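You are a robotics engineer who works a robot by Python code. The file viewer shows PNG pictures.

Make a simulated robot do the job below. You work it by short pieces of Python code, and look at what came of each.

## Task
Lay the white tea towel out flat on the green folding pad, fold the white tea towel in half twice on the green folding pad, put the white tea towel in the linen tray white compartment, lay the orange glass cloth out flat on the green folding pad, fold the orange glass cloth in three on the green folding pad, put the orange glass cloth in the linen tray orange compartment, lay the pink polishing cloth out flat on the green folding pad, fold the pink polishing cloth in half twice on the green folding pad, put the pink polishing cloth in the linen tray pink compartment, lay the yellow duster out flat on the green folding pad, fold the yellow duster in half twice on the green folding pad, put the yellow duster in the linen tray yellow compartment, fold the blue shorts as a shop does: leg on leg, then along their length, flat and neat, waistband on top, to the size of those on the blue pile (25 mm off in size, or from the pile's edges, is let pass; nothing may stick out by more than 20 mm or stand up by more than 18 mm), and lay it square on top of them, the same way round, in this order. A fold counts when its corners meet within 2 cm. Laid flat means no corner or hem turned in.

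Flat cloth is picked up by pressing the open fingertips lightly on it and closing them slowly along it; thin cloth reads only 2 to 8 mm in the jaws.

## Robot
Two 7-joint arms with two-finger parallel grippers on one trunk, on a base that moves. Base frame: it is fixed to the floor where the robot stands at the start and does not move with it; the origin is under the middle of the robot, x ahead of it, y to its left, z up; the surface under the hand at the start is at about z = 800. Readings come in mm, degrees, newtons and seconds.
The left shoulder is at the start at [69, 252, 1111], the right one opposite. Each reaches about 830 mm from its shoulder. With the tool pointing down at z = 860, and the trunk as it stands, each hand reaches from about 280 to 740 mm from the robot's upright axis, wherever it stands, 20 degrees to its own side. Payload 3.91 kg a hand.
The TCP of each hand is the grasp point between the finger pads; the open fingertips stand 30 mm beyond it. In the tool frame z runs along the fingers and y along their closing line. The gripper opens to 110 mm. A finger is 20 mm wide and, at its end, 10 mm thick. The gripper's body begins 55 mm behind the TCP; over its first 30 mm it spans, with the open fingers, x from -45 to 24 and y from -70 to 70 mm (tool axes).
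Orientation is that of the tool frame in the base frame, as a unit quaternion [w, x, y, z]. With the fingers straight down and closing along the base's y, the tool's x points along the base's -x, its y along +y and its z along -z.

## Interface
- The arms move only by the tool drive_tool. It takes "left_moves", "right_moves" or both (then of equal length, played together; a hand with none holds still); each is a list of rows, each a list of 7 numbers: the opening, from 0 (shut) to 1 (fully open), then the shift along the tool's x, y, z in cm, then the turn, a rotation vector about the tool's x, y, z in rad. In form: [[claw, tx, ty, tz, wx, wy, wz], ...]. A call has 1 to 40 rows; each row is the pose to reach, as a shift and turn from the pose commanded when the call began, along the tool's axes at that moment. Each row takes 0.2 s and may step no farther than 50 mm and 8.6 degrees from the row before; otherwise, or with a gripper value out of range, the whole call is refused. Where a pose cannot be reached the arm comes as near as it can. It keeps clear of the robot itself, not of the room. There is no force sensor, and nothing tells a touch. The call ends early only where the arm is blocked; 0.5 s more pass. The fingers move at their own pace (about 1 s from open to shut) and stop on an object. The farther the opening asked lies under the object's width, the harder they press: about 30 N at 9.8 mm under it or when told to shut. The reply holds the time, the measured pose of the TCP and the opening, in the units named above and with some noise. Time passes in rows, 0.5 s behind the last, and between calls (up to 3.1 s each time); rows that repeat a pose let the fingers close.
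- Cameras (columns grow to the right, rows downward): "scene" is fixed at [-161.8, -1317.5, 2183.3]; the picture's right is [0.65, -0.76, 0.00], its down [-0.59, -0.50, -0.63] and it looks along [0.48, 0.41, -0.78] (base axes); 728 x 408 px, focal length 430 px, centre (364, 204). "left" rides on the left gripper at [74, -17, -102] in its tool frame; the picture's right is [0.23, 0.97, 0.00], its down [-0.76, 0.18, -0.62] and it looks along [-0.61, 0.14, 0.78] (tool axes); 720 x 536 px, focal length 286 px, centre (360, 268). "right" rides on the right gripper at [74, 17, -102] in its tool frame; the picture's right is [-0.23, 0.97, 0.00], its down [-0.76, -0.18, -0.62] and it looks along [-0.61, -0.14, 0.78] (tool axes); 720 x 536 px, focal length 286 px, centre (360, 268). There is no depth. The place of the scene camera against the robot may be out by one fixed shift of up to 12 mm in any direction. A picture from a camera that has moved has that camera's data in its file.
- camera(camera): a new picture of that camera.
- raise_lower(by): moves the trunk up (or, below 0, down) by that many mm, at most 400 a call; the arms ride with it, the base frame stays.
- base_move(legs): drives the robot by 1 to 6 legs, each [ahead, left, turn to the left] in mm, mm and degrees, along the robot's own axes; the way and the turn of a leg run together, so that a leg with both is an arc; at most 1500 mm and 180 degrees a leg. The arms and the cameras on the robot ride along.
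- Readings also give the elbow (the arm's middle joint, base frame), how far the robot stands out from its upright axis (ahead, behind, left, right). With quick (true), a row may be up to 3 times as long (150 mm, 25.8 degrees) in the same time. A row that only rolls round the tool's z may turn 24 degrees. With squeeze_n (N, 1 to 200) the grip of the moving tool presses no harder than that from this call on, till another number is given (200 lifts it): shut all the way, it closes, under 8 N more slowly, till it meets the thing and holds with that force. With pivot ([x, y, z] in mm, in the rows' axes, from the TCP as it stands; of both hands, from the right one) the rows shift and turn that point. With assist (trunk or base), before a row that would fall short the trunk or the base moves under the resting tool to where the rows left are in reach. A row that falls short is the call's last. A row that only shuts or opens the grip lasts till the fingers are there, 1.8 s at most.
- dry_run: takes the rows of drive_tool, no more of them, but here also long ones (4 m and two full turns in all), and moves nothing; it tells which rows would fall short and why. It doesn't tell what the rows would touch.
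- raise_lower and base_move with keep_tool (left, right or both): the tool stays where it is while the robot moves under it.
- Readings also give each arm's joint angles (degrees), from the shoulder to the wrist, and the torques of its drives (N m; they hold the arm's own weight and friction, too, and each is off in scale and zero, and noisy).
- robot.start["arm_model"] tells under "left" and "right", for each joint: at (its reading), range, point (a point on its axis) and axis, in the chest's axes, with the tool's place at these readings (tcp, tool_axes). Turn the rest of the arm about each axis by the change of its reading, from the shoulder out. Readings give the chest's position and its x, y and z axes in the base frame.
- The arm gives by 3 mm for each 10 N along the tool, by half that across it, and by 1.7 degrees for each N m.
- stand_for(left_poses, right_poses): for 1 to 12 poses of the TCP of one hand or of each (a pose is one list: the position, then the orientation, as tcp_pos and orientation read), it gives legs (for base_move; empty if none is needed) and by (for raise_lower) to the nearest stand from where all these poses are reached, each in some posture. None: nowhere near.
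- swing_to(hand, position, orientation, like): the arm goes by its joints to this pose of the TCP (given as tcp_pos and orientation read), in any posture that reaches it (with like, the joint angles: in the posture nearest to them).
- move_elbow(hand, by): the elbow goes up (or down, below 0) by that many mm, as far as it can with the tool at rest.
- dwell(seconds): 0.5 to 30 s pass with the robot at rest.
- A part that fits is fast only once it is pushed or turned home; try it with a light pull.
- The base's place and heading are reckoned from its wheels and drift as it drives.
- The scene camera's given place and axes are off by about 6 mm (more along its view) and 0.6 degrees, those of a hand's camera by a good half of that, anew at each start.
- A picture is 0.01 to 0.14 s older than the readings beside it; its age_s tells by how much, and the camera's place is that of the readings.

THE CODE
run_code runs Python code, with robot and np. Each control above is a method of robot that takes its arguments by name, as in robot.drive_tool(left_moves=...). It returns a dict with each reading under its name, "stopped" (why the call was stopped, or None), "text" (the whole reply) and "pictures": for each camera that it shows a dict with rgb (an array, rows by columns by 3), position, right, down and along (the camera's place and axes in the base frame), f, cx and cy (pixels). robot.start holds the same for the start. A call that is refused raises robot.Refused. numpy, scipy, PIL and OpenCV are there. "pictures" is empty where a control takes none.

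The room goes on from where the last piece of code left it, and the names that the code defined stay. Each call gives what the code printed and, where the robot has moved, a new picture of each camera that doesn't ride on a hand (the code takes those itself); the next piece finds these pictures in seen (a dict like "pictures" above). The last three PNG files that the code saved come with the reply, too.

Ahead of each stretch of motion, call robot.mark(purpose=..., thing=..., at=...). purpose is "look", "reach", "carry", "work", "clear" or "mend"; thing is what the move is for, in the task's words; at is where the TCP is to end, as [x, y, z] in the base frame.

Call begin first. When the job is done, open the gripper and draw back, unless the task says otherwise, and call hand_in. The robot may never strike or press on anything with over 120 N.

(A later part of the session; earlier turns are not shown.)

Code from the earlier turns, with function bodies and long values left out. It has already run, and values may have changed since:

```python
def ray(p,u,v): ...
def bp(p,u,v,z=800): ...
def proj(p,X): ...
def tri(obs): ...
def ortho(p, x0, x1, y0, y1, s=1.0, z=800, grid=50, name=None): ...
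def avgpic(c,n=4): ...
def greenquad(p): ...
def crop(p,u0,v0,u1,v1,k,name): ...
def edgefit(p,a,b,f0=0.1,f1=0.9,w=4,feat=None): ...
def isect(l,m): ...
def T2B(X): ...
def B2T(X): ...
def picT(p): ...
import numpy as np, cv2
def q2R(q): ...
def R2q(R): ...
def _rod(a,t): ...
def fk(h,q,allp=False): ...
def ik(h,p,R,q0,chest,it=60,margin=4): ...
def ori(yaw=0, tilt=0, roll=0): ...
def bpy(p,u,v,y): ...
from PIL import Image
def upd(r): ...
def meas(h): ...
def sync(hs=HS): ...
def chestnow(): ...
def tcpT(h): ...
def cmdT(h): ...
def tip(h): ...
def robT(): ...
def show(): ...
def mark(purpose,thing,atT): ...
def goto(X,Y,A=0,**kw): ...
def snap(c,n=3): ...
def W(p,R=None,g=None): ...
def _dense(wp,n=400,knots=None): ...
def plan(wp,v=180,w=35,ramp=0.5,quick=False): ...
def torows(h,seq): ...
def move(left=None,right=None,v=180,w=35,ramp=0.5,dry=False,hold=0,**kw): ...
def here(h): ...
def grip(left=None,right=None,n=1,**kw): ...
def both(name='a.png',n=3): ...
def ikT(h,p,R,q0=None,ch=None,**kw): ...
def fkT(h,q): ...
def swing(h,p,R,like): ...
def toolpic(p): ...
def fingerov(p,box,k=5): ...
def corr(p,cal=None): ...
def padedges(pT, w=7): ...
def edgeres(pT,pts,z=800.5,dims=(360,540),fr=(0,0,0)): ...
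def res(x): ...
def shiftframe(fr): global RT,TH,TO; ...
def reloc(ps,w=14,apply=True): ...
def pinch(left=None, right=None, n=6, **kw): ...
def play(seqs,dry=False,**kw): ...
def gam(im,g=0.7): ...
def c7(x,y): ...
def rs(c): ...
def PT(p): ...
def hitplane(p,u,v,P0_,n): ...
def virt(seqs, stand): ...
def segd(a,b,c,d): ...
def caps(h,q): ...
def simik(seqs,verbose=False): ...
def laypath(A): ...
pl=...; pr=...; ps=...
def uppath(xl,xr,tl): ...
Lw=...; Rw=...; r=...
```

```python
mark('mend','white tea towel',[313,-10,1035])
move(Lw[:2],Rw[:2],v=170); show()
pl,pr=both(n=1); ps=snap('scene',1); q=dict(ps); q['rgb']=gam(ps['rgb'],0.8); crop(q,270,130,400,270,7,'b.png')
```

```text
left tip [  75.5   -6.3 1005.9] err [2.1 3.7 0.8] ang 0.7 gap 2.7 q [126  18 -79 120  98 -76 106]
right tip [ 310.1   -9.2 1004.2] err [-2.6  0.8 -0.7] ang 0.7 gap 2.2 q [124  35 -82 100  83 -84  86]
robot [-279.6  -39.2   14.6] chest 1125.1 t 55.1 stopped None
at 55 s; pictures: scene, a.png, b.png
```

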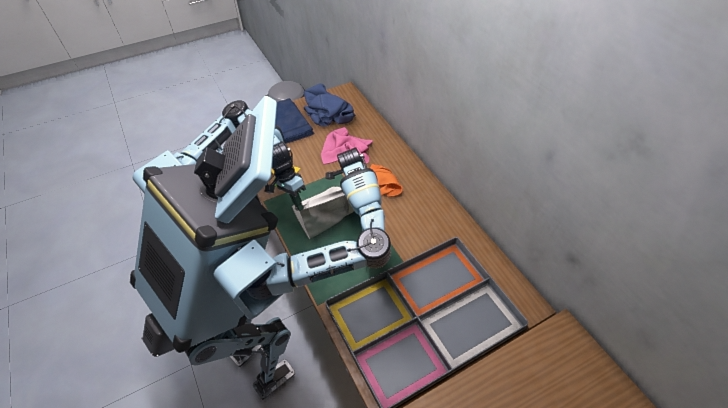

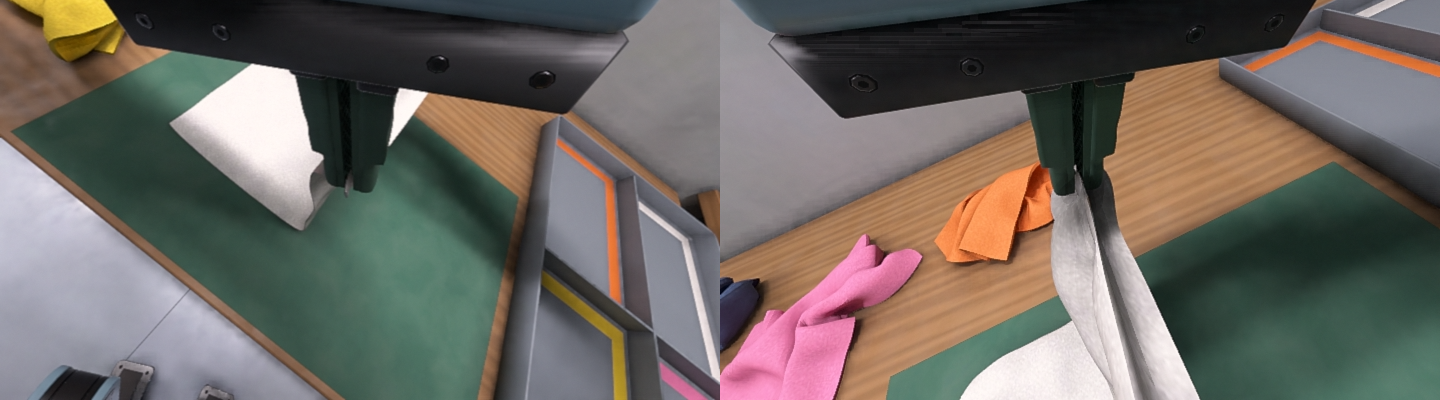

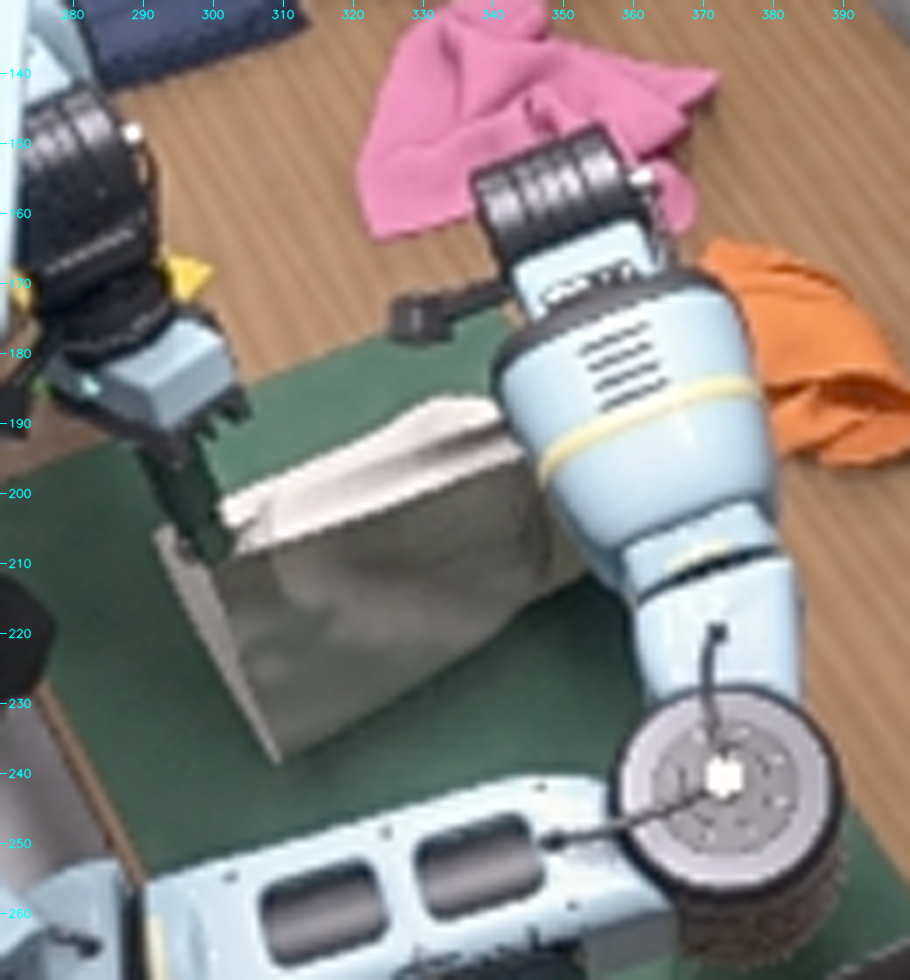

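```python
Lw=[W([77,140,1155],ori(7,4,-20)),W([77,215,1230],ori(7,15,-17))]
Rw=[W([308,140,1155],ori(8,26,16)),W([308,215,1230],ori(15,36,10))]
r=move(Lw,Rw,dry=True)
if 'every row' in r['text']:
    mark('mend','white tea towel',[300,215,1255])
    move(Lw,Rw,v=170); show()
```

```text
DRY 12 every row is in reach
left tip [  76.5  216.  1230.2] err [-0.7  1.1  0.1] ang 0.4 gap 2.7 q [ 143   42  -59  106  118 -106   67]
right tip [ 305.   217.6 1229.4] err [-2.9  2.6 -0.5] ang 0.3 gap 2.2 q [147  -9 -76  47  80 -87  54]
robot [-279.6  -39.2   14.7] chest 1121.1 t 58.4 stopped None
at 58 s; pictures: scene
```

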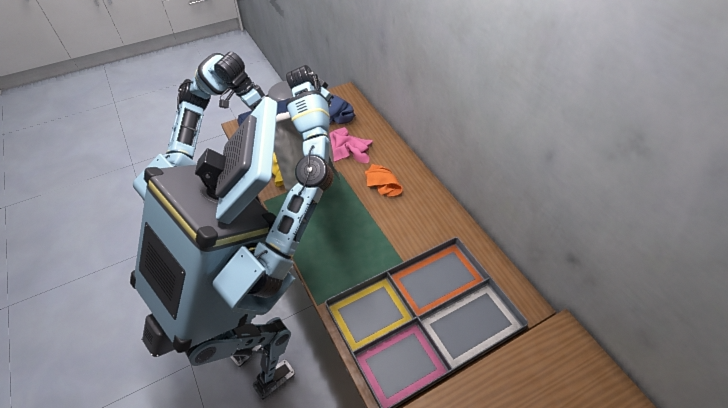

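```python
pl=snap('left',1); pr=snap('right',1); ps=snap('scene',1)
Image.fromarray(gam(np.hstack([pl['rgb'][::-1,::-1],pr['rgb'][::-1,::-1]]),0.8)).save('a.png')
q=dict(ps); q['rgb']=gam(ps['rgb'],0.7); crop(q,250,90,380,220,7,'b.png')
```

```text
at 60 s; pictures: a.png, b.png
```

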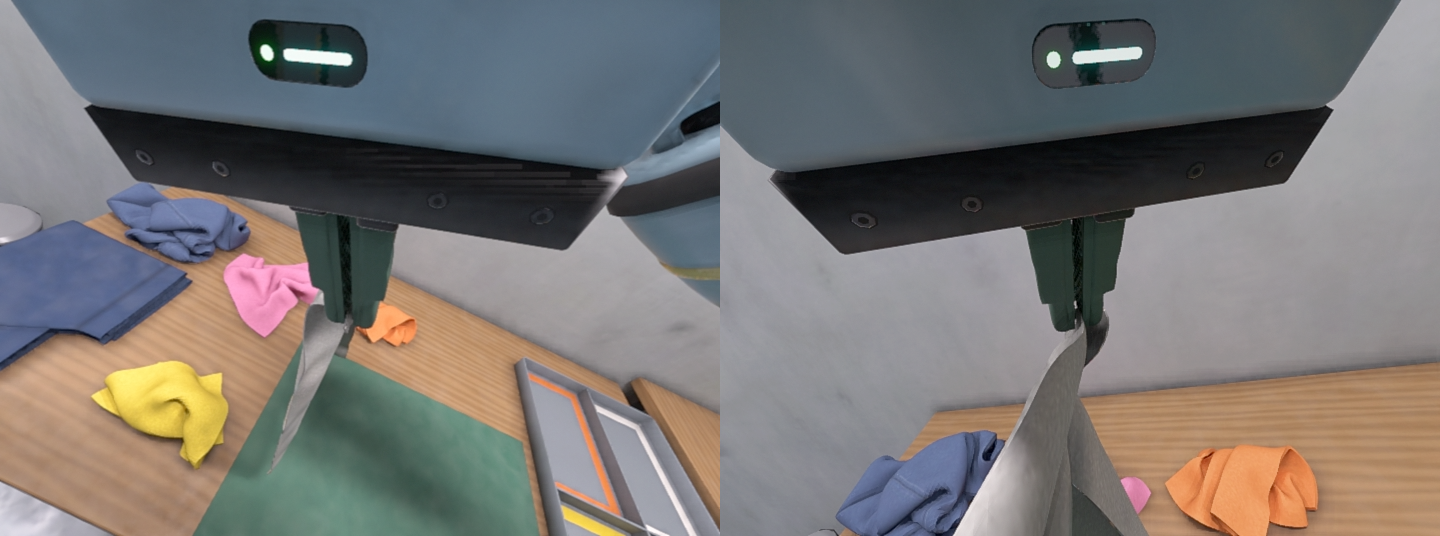

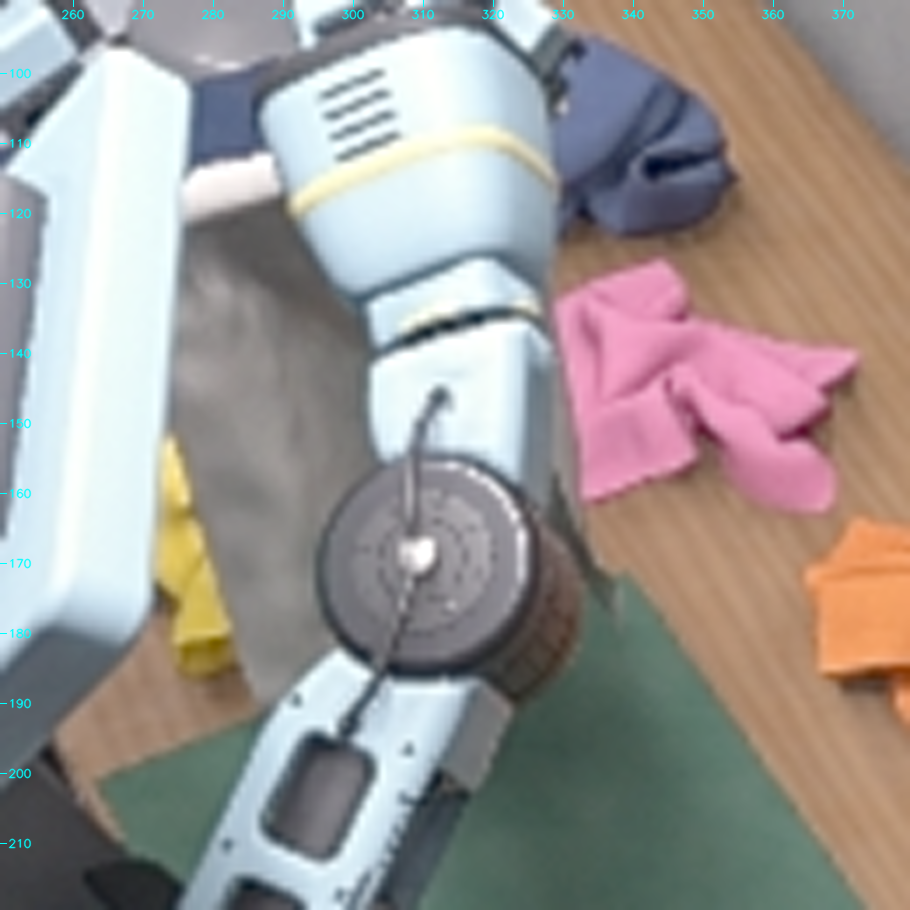

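```python
q=dict(pl); q['rgb']=gam(pl['rgb'],0.8); crop(q,340,50,470,260,5,'c.png')
print(tri([(PT(ps),338,177),(PT(pl),375,179)]))
for z in(820,840,860): print(bp(PT(pl),449,63,z).round())
```

```text
(array([308.58094919, 176.86317735, 875.0926259 ]), [array([-0.3,  0.4]), array([-0.1,  1.2])])
[107. 212. 820.]
[102. 212. 840.]
[ 96. 213. 860.]
at 60 s; pictures: c.png
```

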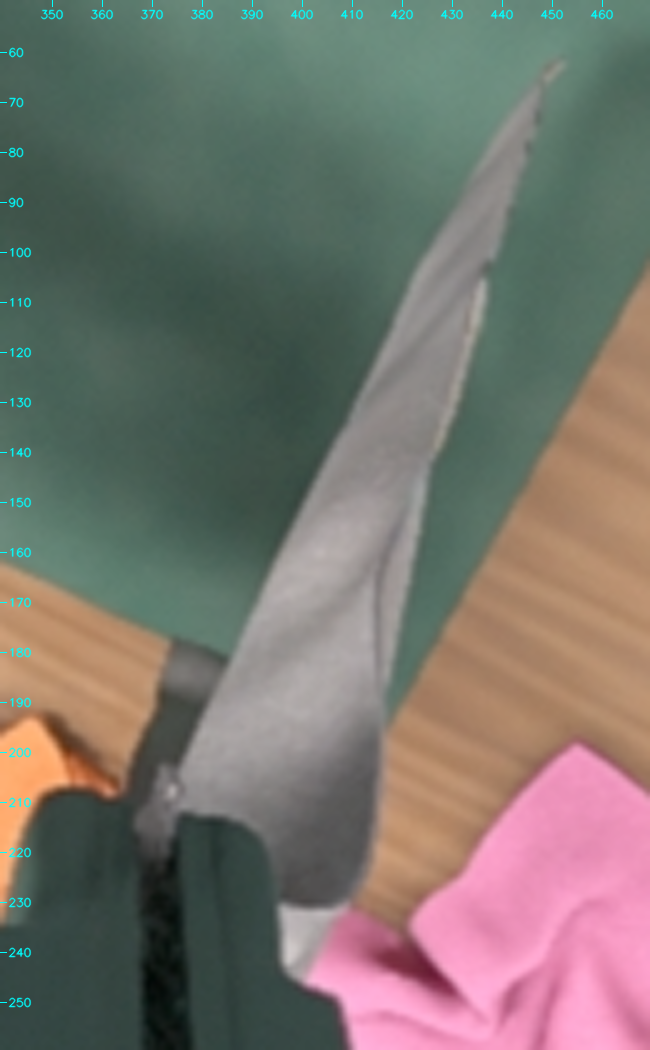

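```python
for yy,dx in[(265,15),(255,8),(245,0)]:
    Lw=[W([78+dx,yy,1205],ori(10,15,-15)),W([78+dx,yy-45,1148],ori(10,10,-18)),W([76,115,1120],ori(12,4,-20)),W([72,-20,1005],ori(17,-2,-22)),W([72,-140,880],ori(25,0,-25)),W([72,-200,812],ori(30,0,-22))]
    Rw=[W([306+dx,yy,1205],ori(25,40,10)),W([306+dx,yy-45,1148],ori(20,34,12)),W([304,115,1120],ori(10,24,16)),W([300,-20,1005],ori(-8,15,16)),W([300,-140,880],ori(-18,10,16)),W([300,-200,812],ori(-25,8,16))]
    r=move(Lw,Rw,dry=True); print(simik(plan({'left':Lw,'right':Rw})))
    if 'every row' in r['text']:
        mark('mend','white tea towel',[297,-205,842])
        move(Lw,Rw,v=160); show()
        pl,pr=both(n=2)
        ps=snap('scene',2); ortho(PT(ps),-50,420,-330,330,1.6,z=802,name='o1.png'); break
```

```text
DRY 22 right hand would fall short: row 2, 3 (row 2: the arm would meet the robot's body; short by 21.0 mm and 3.0 degrees; another posture of the arm reaches the last pose; with assist the robot looks for a place from which the rows are in reach)
(np.float64(0.09668101192546863), np.float64(46.30179344431495))
DRY 22 right hand would fall short: row 2 (row 2: the arm would meet the robot's body; short by 17.0 mm and 3.0 degrees; another posture of the arm reaches the last pose; with assist the robot looks for a place from which the rows are in reach)
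(np.float64(0.07837943902701261), np.float64(46.29339957087312))
DRY 21 every row is in reach
(np.float64(0.08320731788751658), np.float64(46.28406534410179))
left tip [  71.6 -201.1  817.2] err [-0.4 -0.9  5.1] ang 0.5 gap 2.7 q [ 110  -17 -100   96   65  -67  133]
right tip [ 301.2 -197.8  811.4] err [ 1.1  2.1 -0.7] ang 0.2 gap 2.2 q [108  64 -92 113  72 -64  91]
robot [-279.6  -39.2   14.6] chest 1120.9 t 67.2 stopped None
at 67 s; pictures: scene, a.png, o1.png
```

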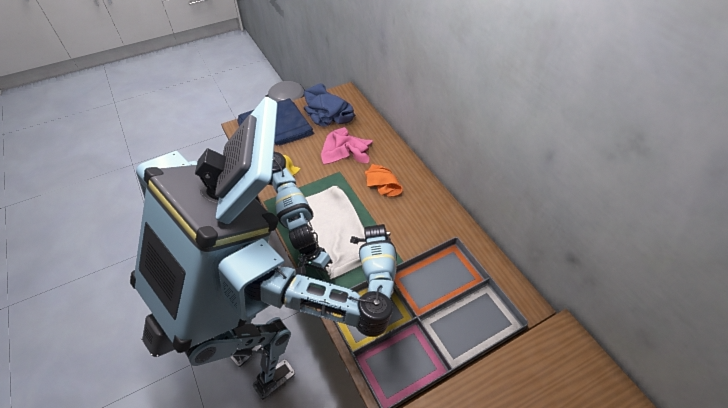

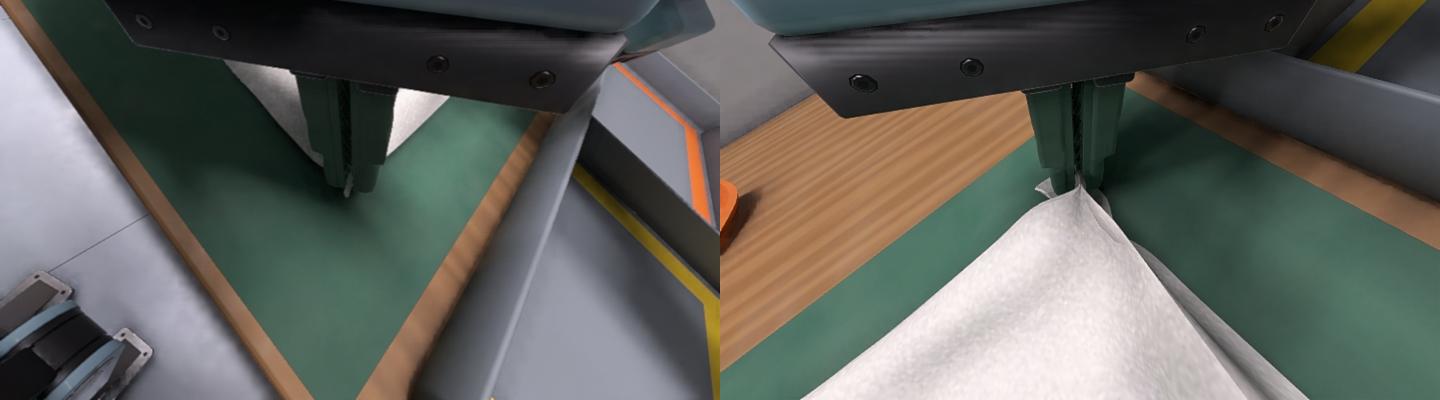

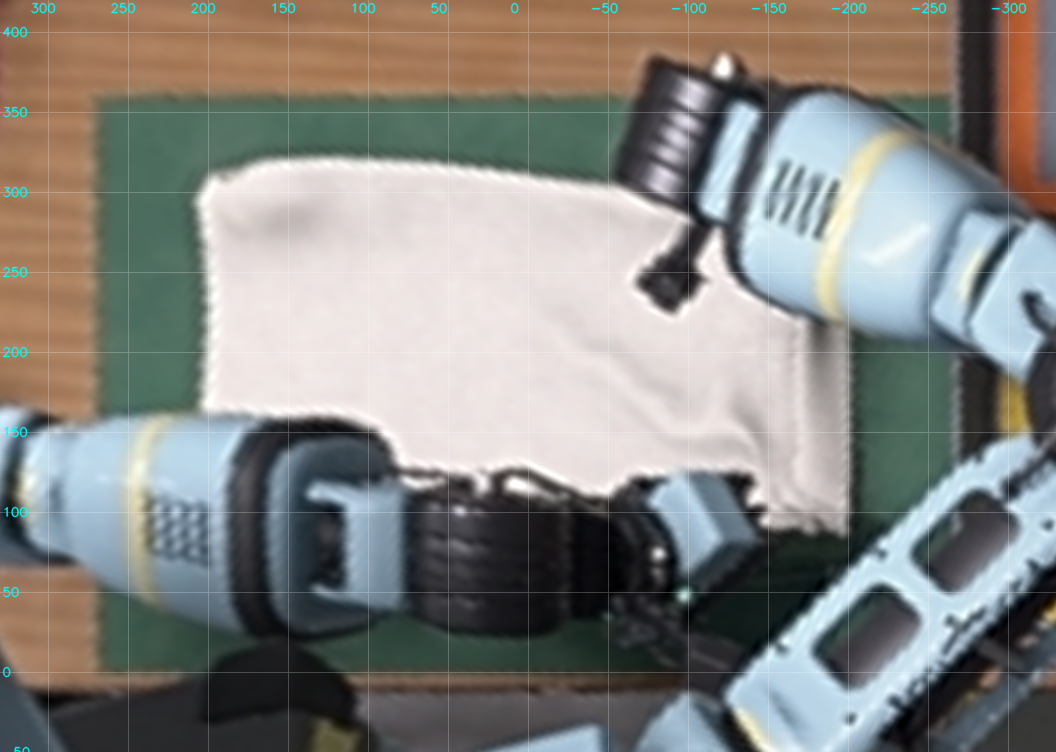

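```python
mark('clear','white tea towel',[120,-170,1080])
pL,RL=here('left');pR,RR=here('right')
grip(left=30,right=34)
Lw=[W(pL+[0,3,45],None,40),W([80,-60,980],ori(10,0,-10),60),W([90,100,1060],ori(0,0,0),80)]
Rw=[W(pR+[0,0,50],None,40),W([200,-200,980],ori(-10,0,5),60),W([110,-170,1060],ori(0,0,0),80)]
r=move(Lw,Rw,dry=True); print(simik(plan({'left':Lw,'right':Rw})))
if 'every row' in r['text']:
    move(Lw,Rw,v=200); show()
    pl,pr=both(n=3)
    ortho(PT(pl),-20,400,-300,300,2,z=802,name='o1.png');ortho(PT(pr),-20,400,-300,300,2,z=802,name='o2.png')
```

```text
DRY 15 every row is in reach
(np.float64(0.10212189402580485), np.float64(30.458358467214964))
left tip [  88.4  100.3 1060.2] err [-1.5  0.4  0.2] ang 0.3 gap 79.8 q [ 134   21  -77  110  110 -102   78]
right tip [ 110.4 -167.5 1058.4] err [ 0.3  2.5 -1.6] ang 0.3 gap 79.4 q [ 139   55  -77  131  118 -104   96]
robot [-279.6  -39.2   14.6] chest 1123.9 t 71.0 stopped None
at 71 s; pictures: scene, a.png, o1.png, o2.png
```

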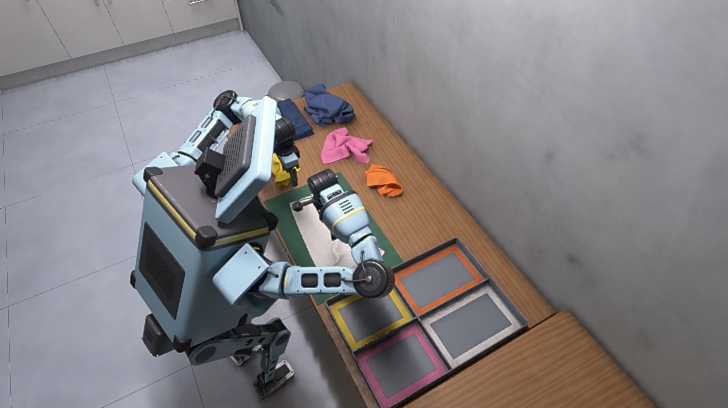

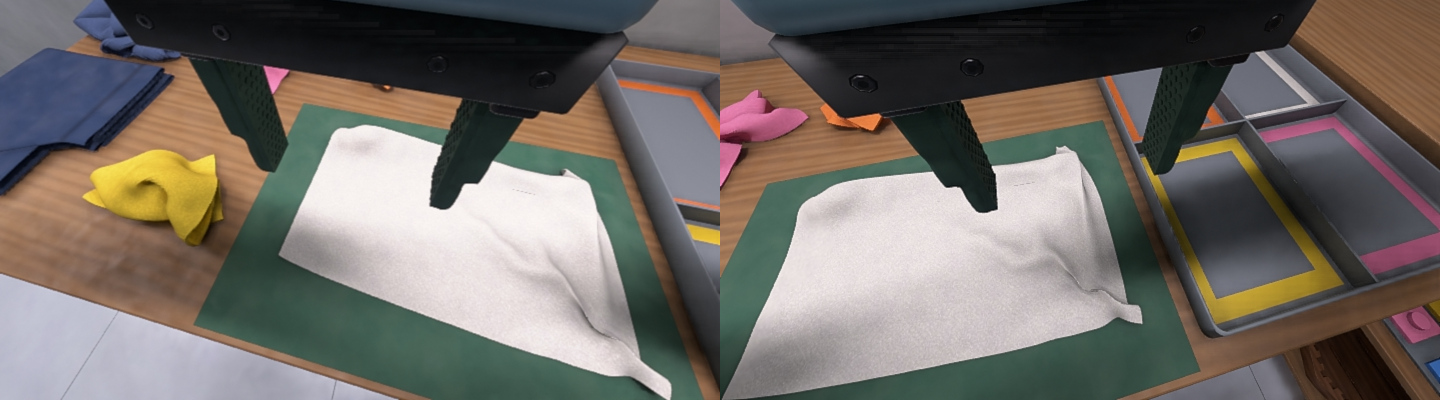

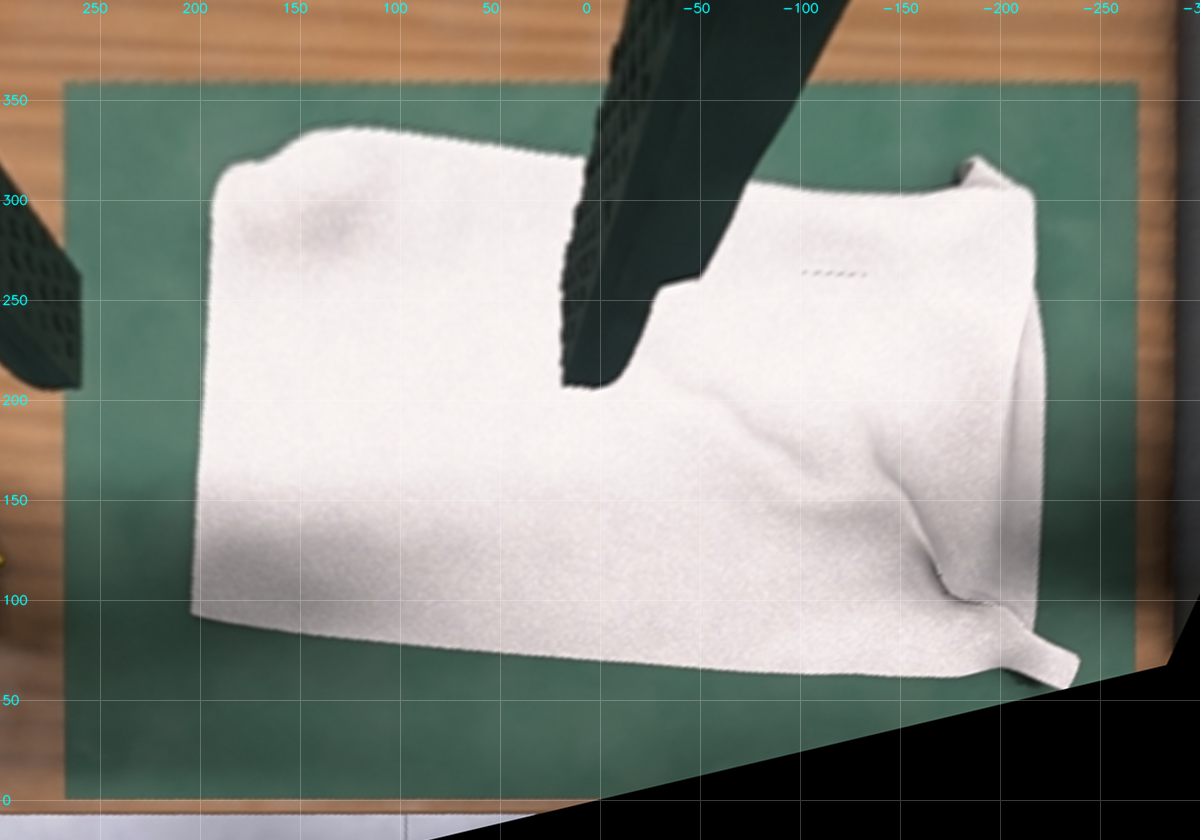

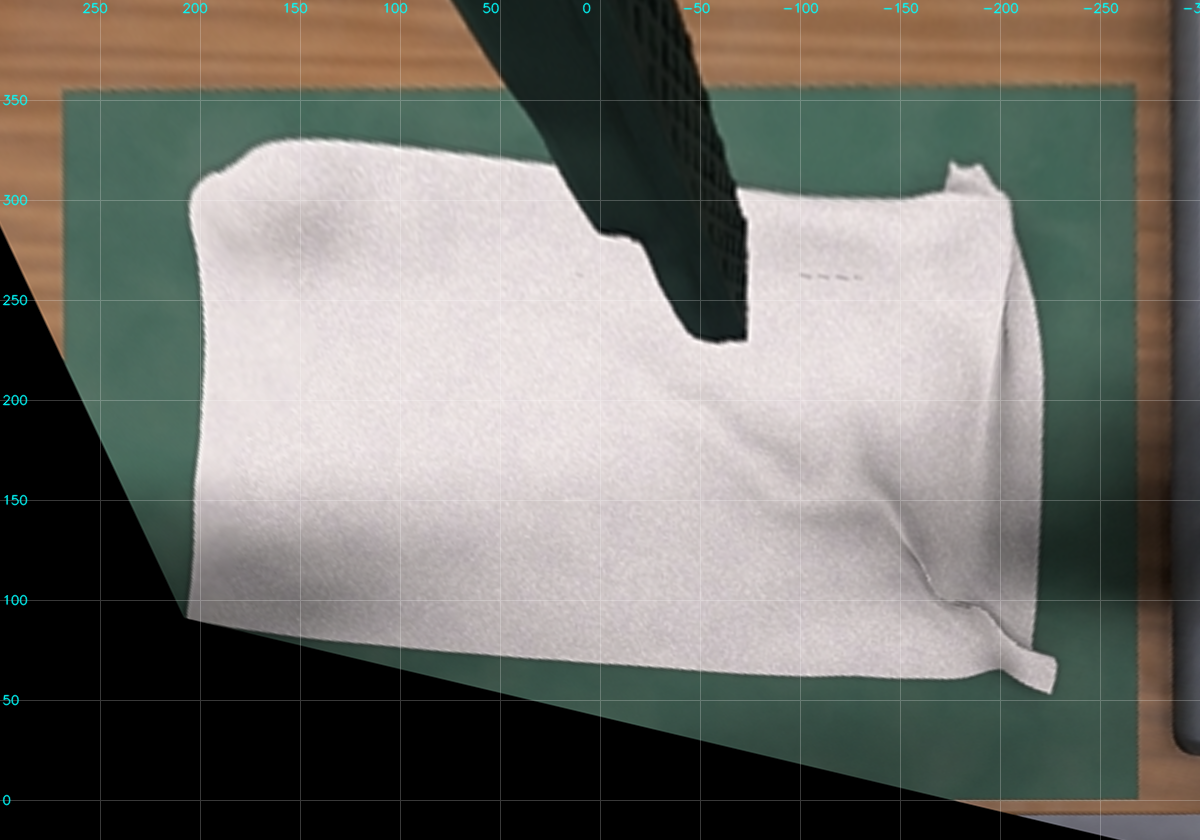

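```python
mark('mend','white tea towel',[70,-190,900])
goto(-320,-10,0); show()
pl,pr=both(n=2); reloc([pl,pr])
Lw=[W([95,185,880],ori(-85,8),32)]
Rw=[W([65,-205,880],ori(85,8),32)]
r=move(Lw,Rw,dry=True); print(simik(plan({'left':Lw,'right':Rw})))
ortho(PT(pr),20,200,-270,-90,5,z=803,grid=10,name='o2.png');
```

```text
left tip [  70.3   33.5 1059.7] err [0. 0. 0.] ang 0.0 gap 79.8 q [ 134   21  -77  110  110 -102   78]
right tip [  23.4 -231.  1058.9] err [0. 0. 0.] ang 0.0 gap 79.4 q [ 139   56  -77  131  118 -104   96]
robot [-318.9  -11.     0.6] chest 1123.1 t 72.6 stopped None
reloc [ 0.68 -0.72 -0.02] [[26, 19, 26, 30], [0, 19, 26, 10]] res 1.16
DRY 17 every row is in reach
(np.float64(0.19291498784887007), np.float64(101.65545692112875))
at 73 s; pictures: scene, a.png, o2.png
```

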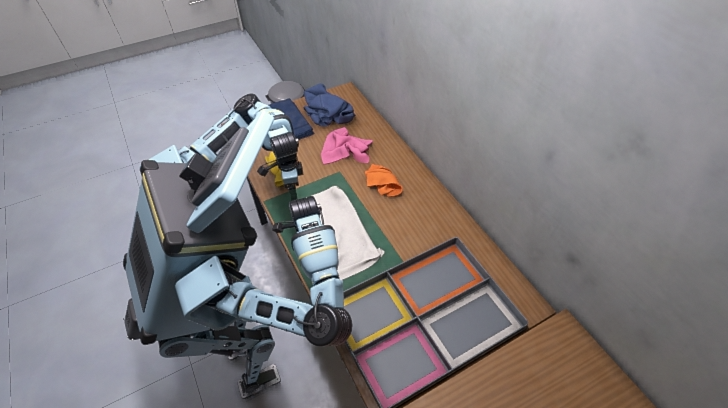

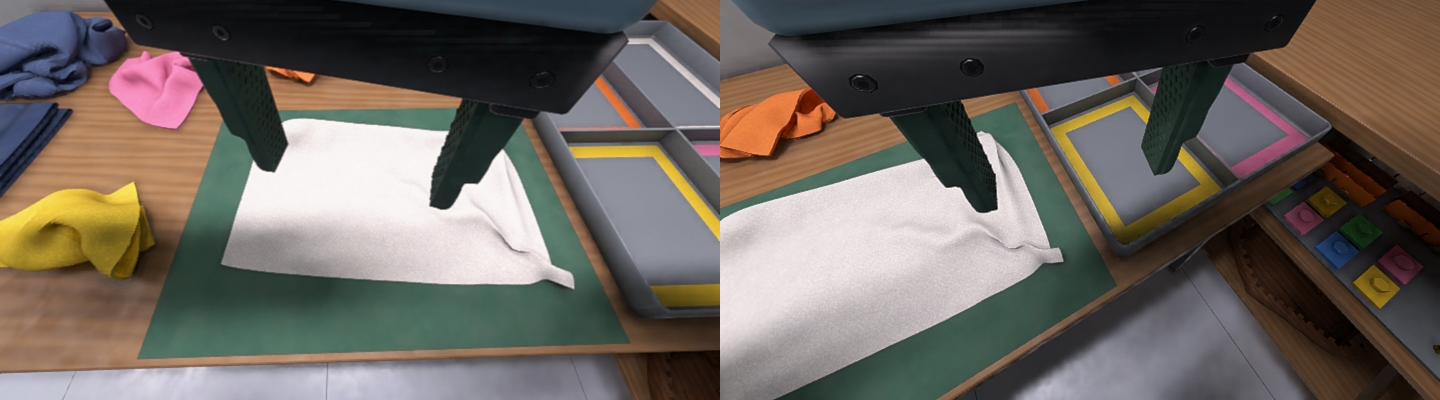

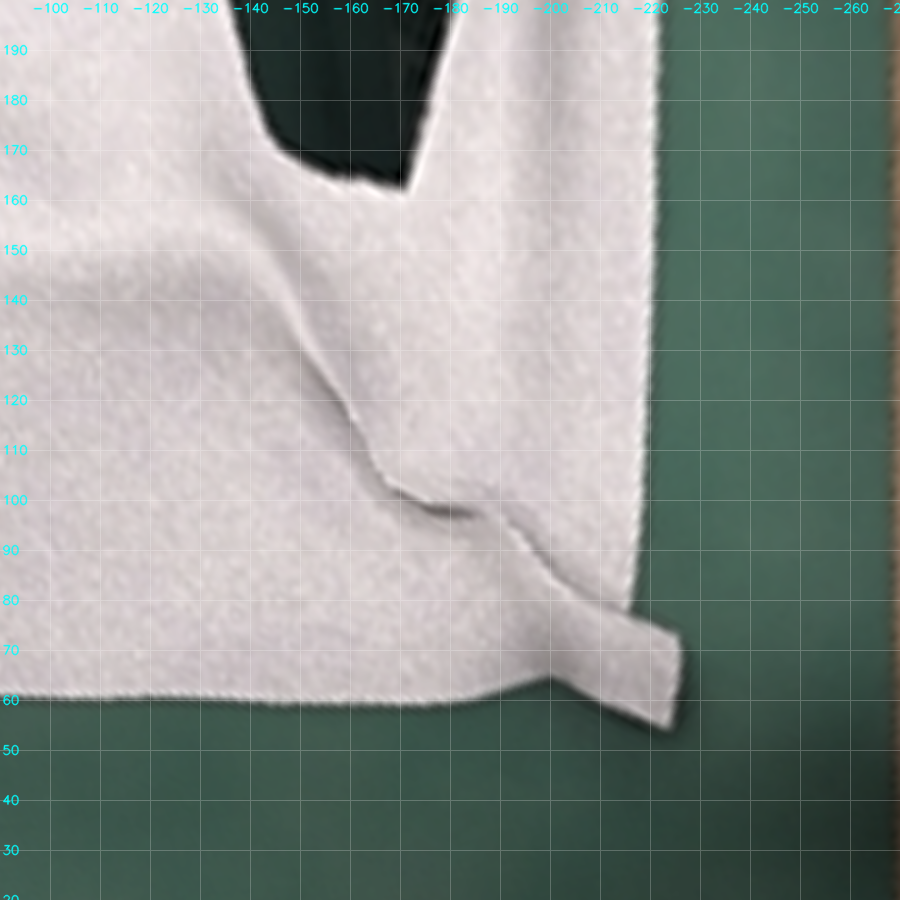

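```python
mark('mend','white tea towel',[62,-208,880])
Lw=[W([95,188,850],ori(-85,6),34)]
Rw=[W([62,-210,850],ori(88,6),34)]
move(Lw,Rw,v=200,w=40); show()
pl=snap('left',4);pr=snap('right',4)
Image.fromarray(np.hstack([pl['rgb'][::-1,::-1],pr['rgb'][::-1,::-1]])).save('a.png')
Image.fromarray(np.hstack([ortho(PT(pl),20,160,100,240,5,z=802,grid=10),ortho(PT(pr),20,160,-260,-120,5,z=802,grid=10)])).save('o1.png')
```

```text
left tip [ 94.2 187.8 848.8] err [-0.7 -0.2 -1.2] ang 0.2 gap 33.9 q [108  53 -87 125  84 -84 -14]
right tip [  64.2 -210.9  849.2] err [ 2.4 -0.9 -0.8] ang 0.3 gap 34.5 q [108  57 -88 132  83 -83 -13]
robot [-319.7  -10.3    0.6] chest 1122.6 t 76.3 stopped None
at 76 s; pictures: scene, a.png, o1.png
```

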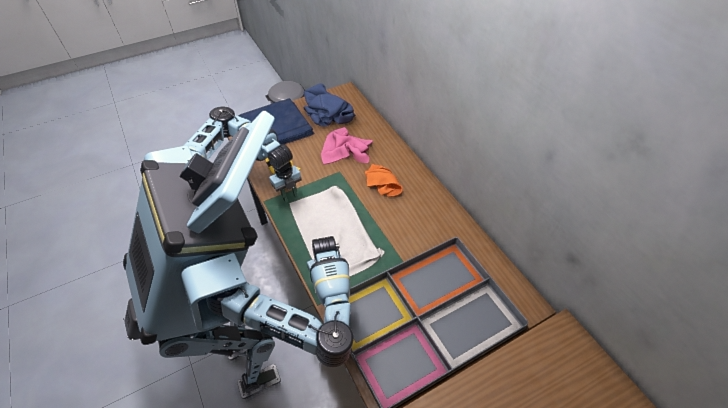

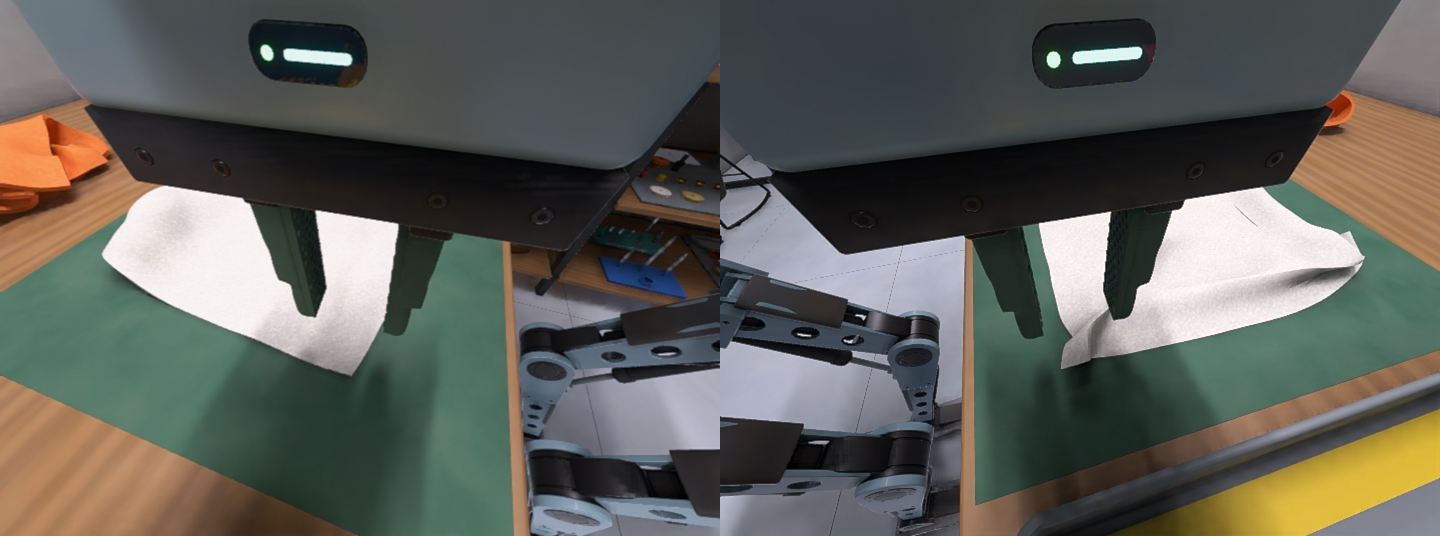

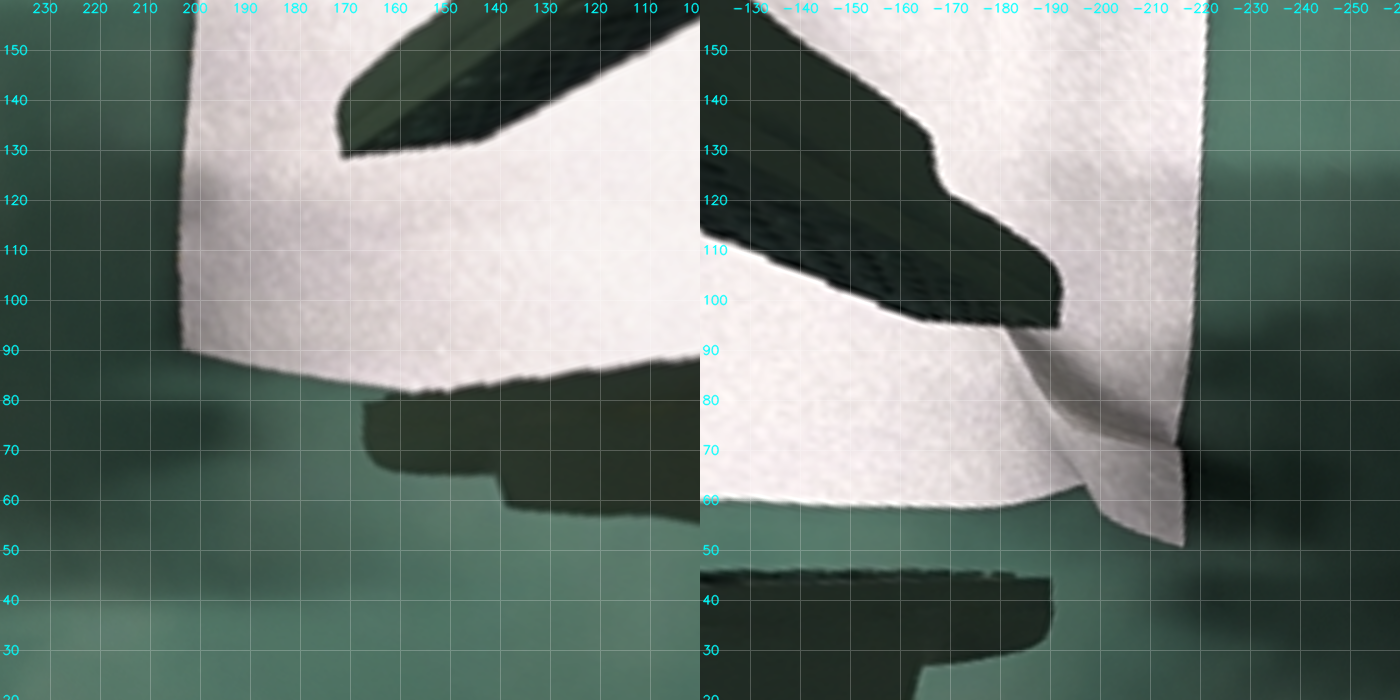

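```python
def pick(left=None,right=None,v=70,n=7,gend=0,relief=0.8,dry=False,**kw):
    wp={h:x for h,x in(('left',left),('right',right)) if x is not None}
    s=plan(wp,v,35,0.5)
    for h in s:
        p,R,g=s[h][-1]
        s[h]+=[(p,R,g)]+[(p+[0,0,relief*(i+1)/(n+2)],R,g+(gend-g)*min(1,(i+1)/n)) for i in range(n+2)]
    return play(s,dry,**kw)
def zoom2(pl,pr,name='b.png',k=4):
    a=pl['rgb'][130:310,285:460][::-1,::-1]; b=pr['rgb'][130:310,275:450][::-1,::-1]
    Image.fromarray(gam(cv2.resize(np.hstack([a,b]),None,fx=k,fy=k,interpolation=cv2.INTER_CUBIC),0.8)).save(name)
mark('mend','white tea towel',[58,-211,830])
pick([W([94.5,189,815],ori(-84,4,2)),W([94.5,189,799])],[W([57,-211,815],ori(88,4,-2)),W([57,-211,799])]); show()
pl,pr=both(n=1); zoom2(pl,pr)
```

```text
left tip [ 93.3 187.1 801.7] err [-1.1 -2.   1.9] ang 0.4 gap 7.7 q [104  52 -91 124  74 -81 -10]
right tip [  57.  -211.9  800.6] err [-0.1 -0.9  0.8] ang 0.3 gap 1.9 q [104  56 -93 132  72 -80 -10]
robot [-319.7  -10.3    0.6] chest 1124.0 t 91.0 stopped None
at 91 s; pictures: scene, a.png, b.png
```

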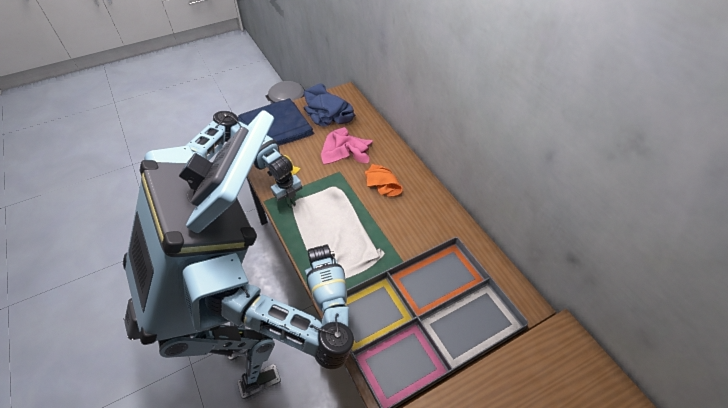

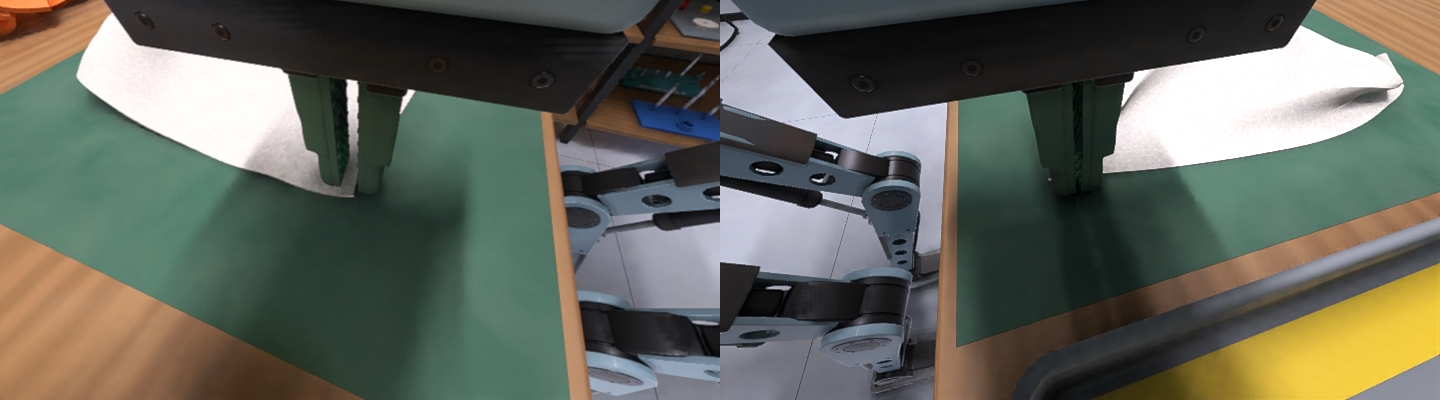

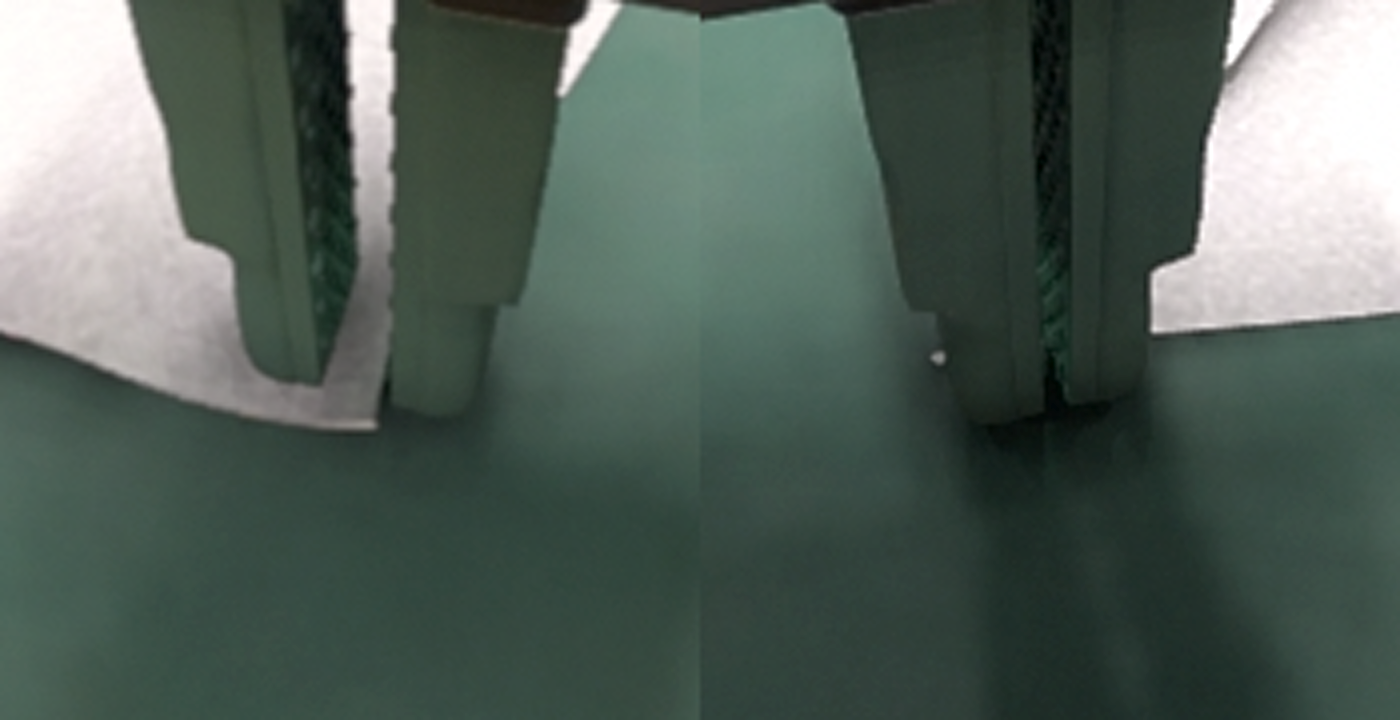

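```python
mark('mend','white tea towel',[70,-211,865])
move([W([102,189,835],ori(-86,4,0))],[W([70,-211,835],ori(88,4,0))],v=80); show()
pl,pr=both(n=1); zoom2(pl,pr)
```

```text
left tip [102.1 189.8 834.9] err [ 0.2  0.9 -0.1] ang 0.3 gap 1.2 q [108  51 -88 122  82 -84 -15]
right tip [  71.5 -212.6  834.1] err [ 1.5 -1.5 -0.9] ang 0.3 gap 1.9 q [107  55 -89 130  80 -84 -13]
robot [-319.7  -10.3    0.6] chest 1124.0 t 92.5 stopped None
at 93 s; pictures: scene, a.png, b.png
```

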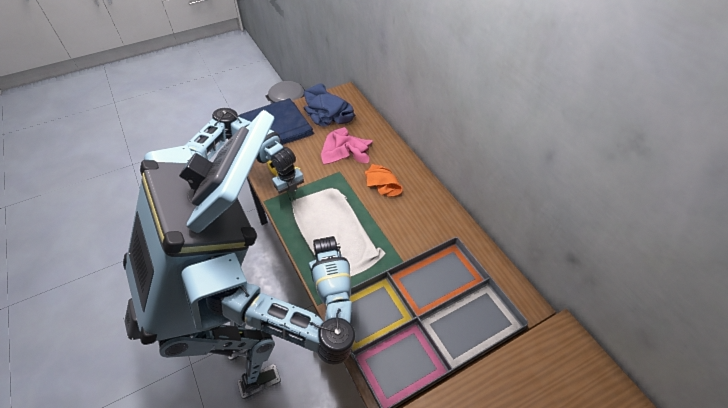

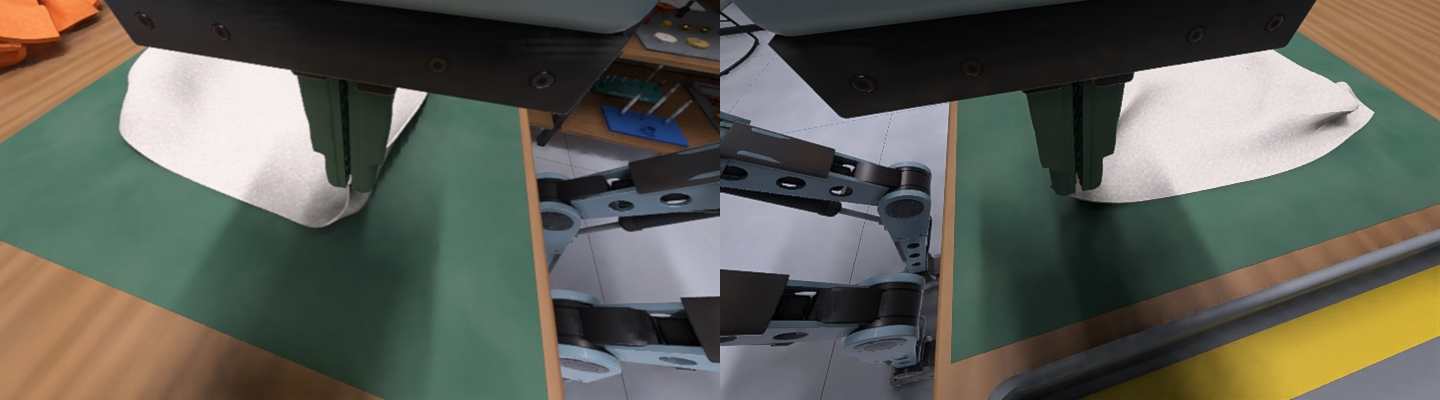

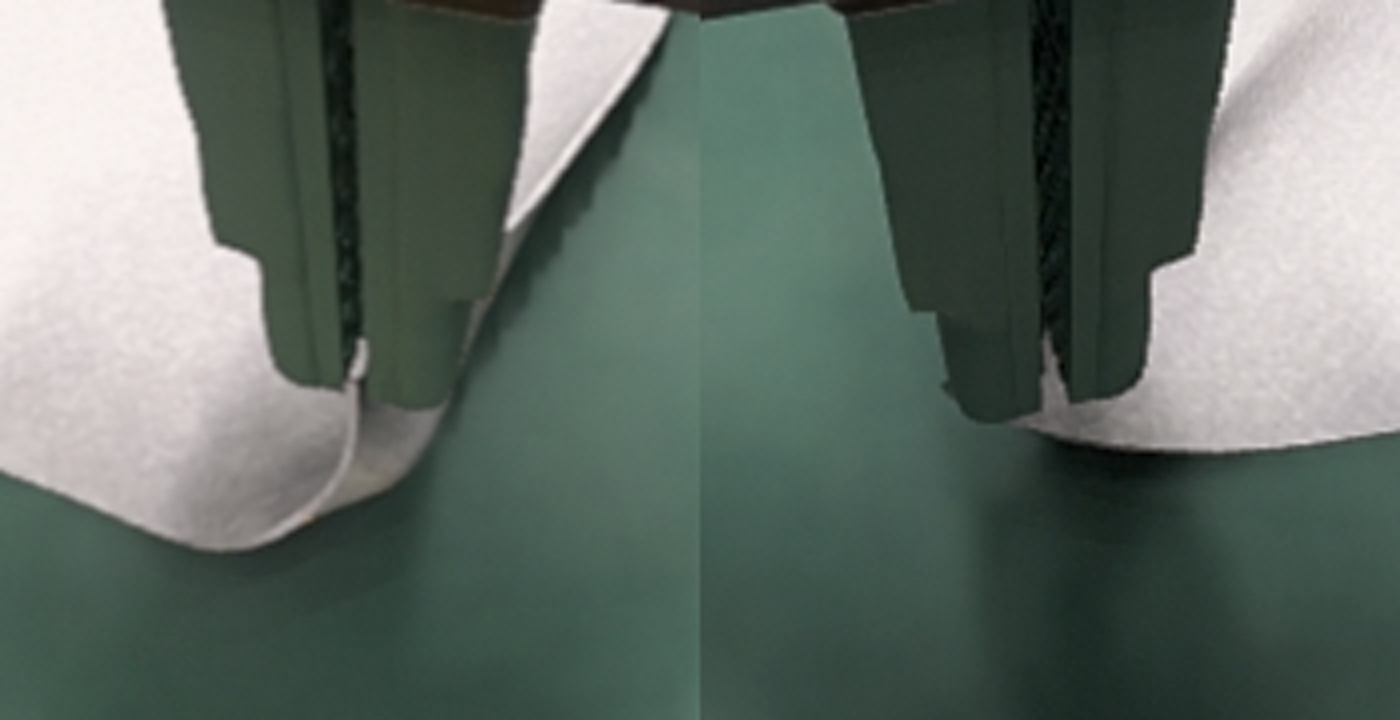

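```python
def sym(X,z,yl,yr,roll=0,tilt=4,g=None,Xr=None,yaw=88):
    return W([X,yl,z],ori(-yaw,tilt,roll),g),W([X if Xr is None else Xr,yr,z],ori(yaw,tilt,-roll),g)
def symp(lst): return [a for a,b in lst],[b for a,b in lst]
Lw,Rw=symp([sym(190,950,195,-205,10,8,Xr=175),sym(340,1135,200,-201,28,12)])
r=move(Lw,Rw,dry=True)
if 'every row' in r['text']:
    mark('mend','white tea towel',[330,-205,1160])
    move(Lw,Rw,v=180); show()
```

```text
DRY 14 every row is in reach
left tip [ 340.3  200.6 1133.8] err [ 0.5  0.7 -1.1] ang 0.4 gap 1.2 q [132  36 -74  79  84 -88 -42]
right tip [ 341.2 -203.1 1136.1] err [ 1.1 -2.   1.1] ang 0.4 gap 1.9 q [132  35 -74  80  83 -88 -39]
robot [-319.7  -10.3    0.6] chest 1125.0 t 96.0 stopped None
at 96 s; pictures: scene
```

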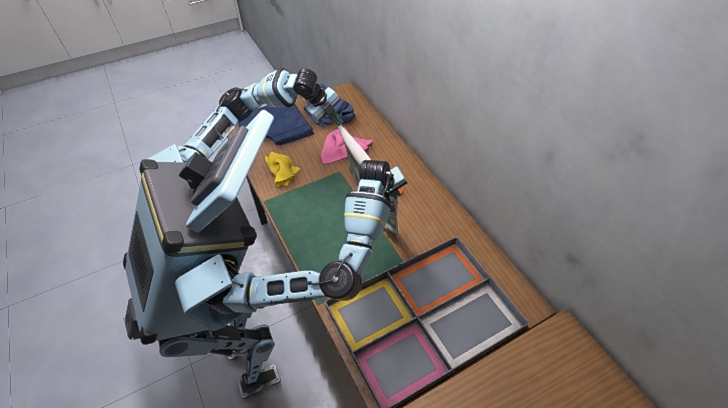

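```python
def look(box=(250,120,450,300),k=5,g=0.75):
    global pl,pr,ps
    pl=snap('left',1); pr=snap('right',1); ps=snap('scene',1)
    Image.fromarray(gam(np.hstack([pl['rgb'][::-1,::-1],pr['rgb'][::-1,::-1]]),0.85)).save('a.png')
    q=dict(ps); q['rgb']=gam(ps['rgb'],g); crop(q,*box,k,'b.png')
look()
```

```text
at 97 s; pictures: a.png, b.png
```

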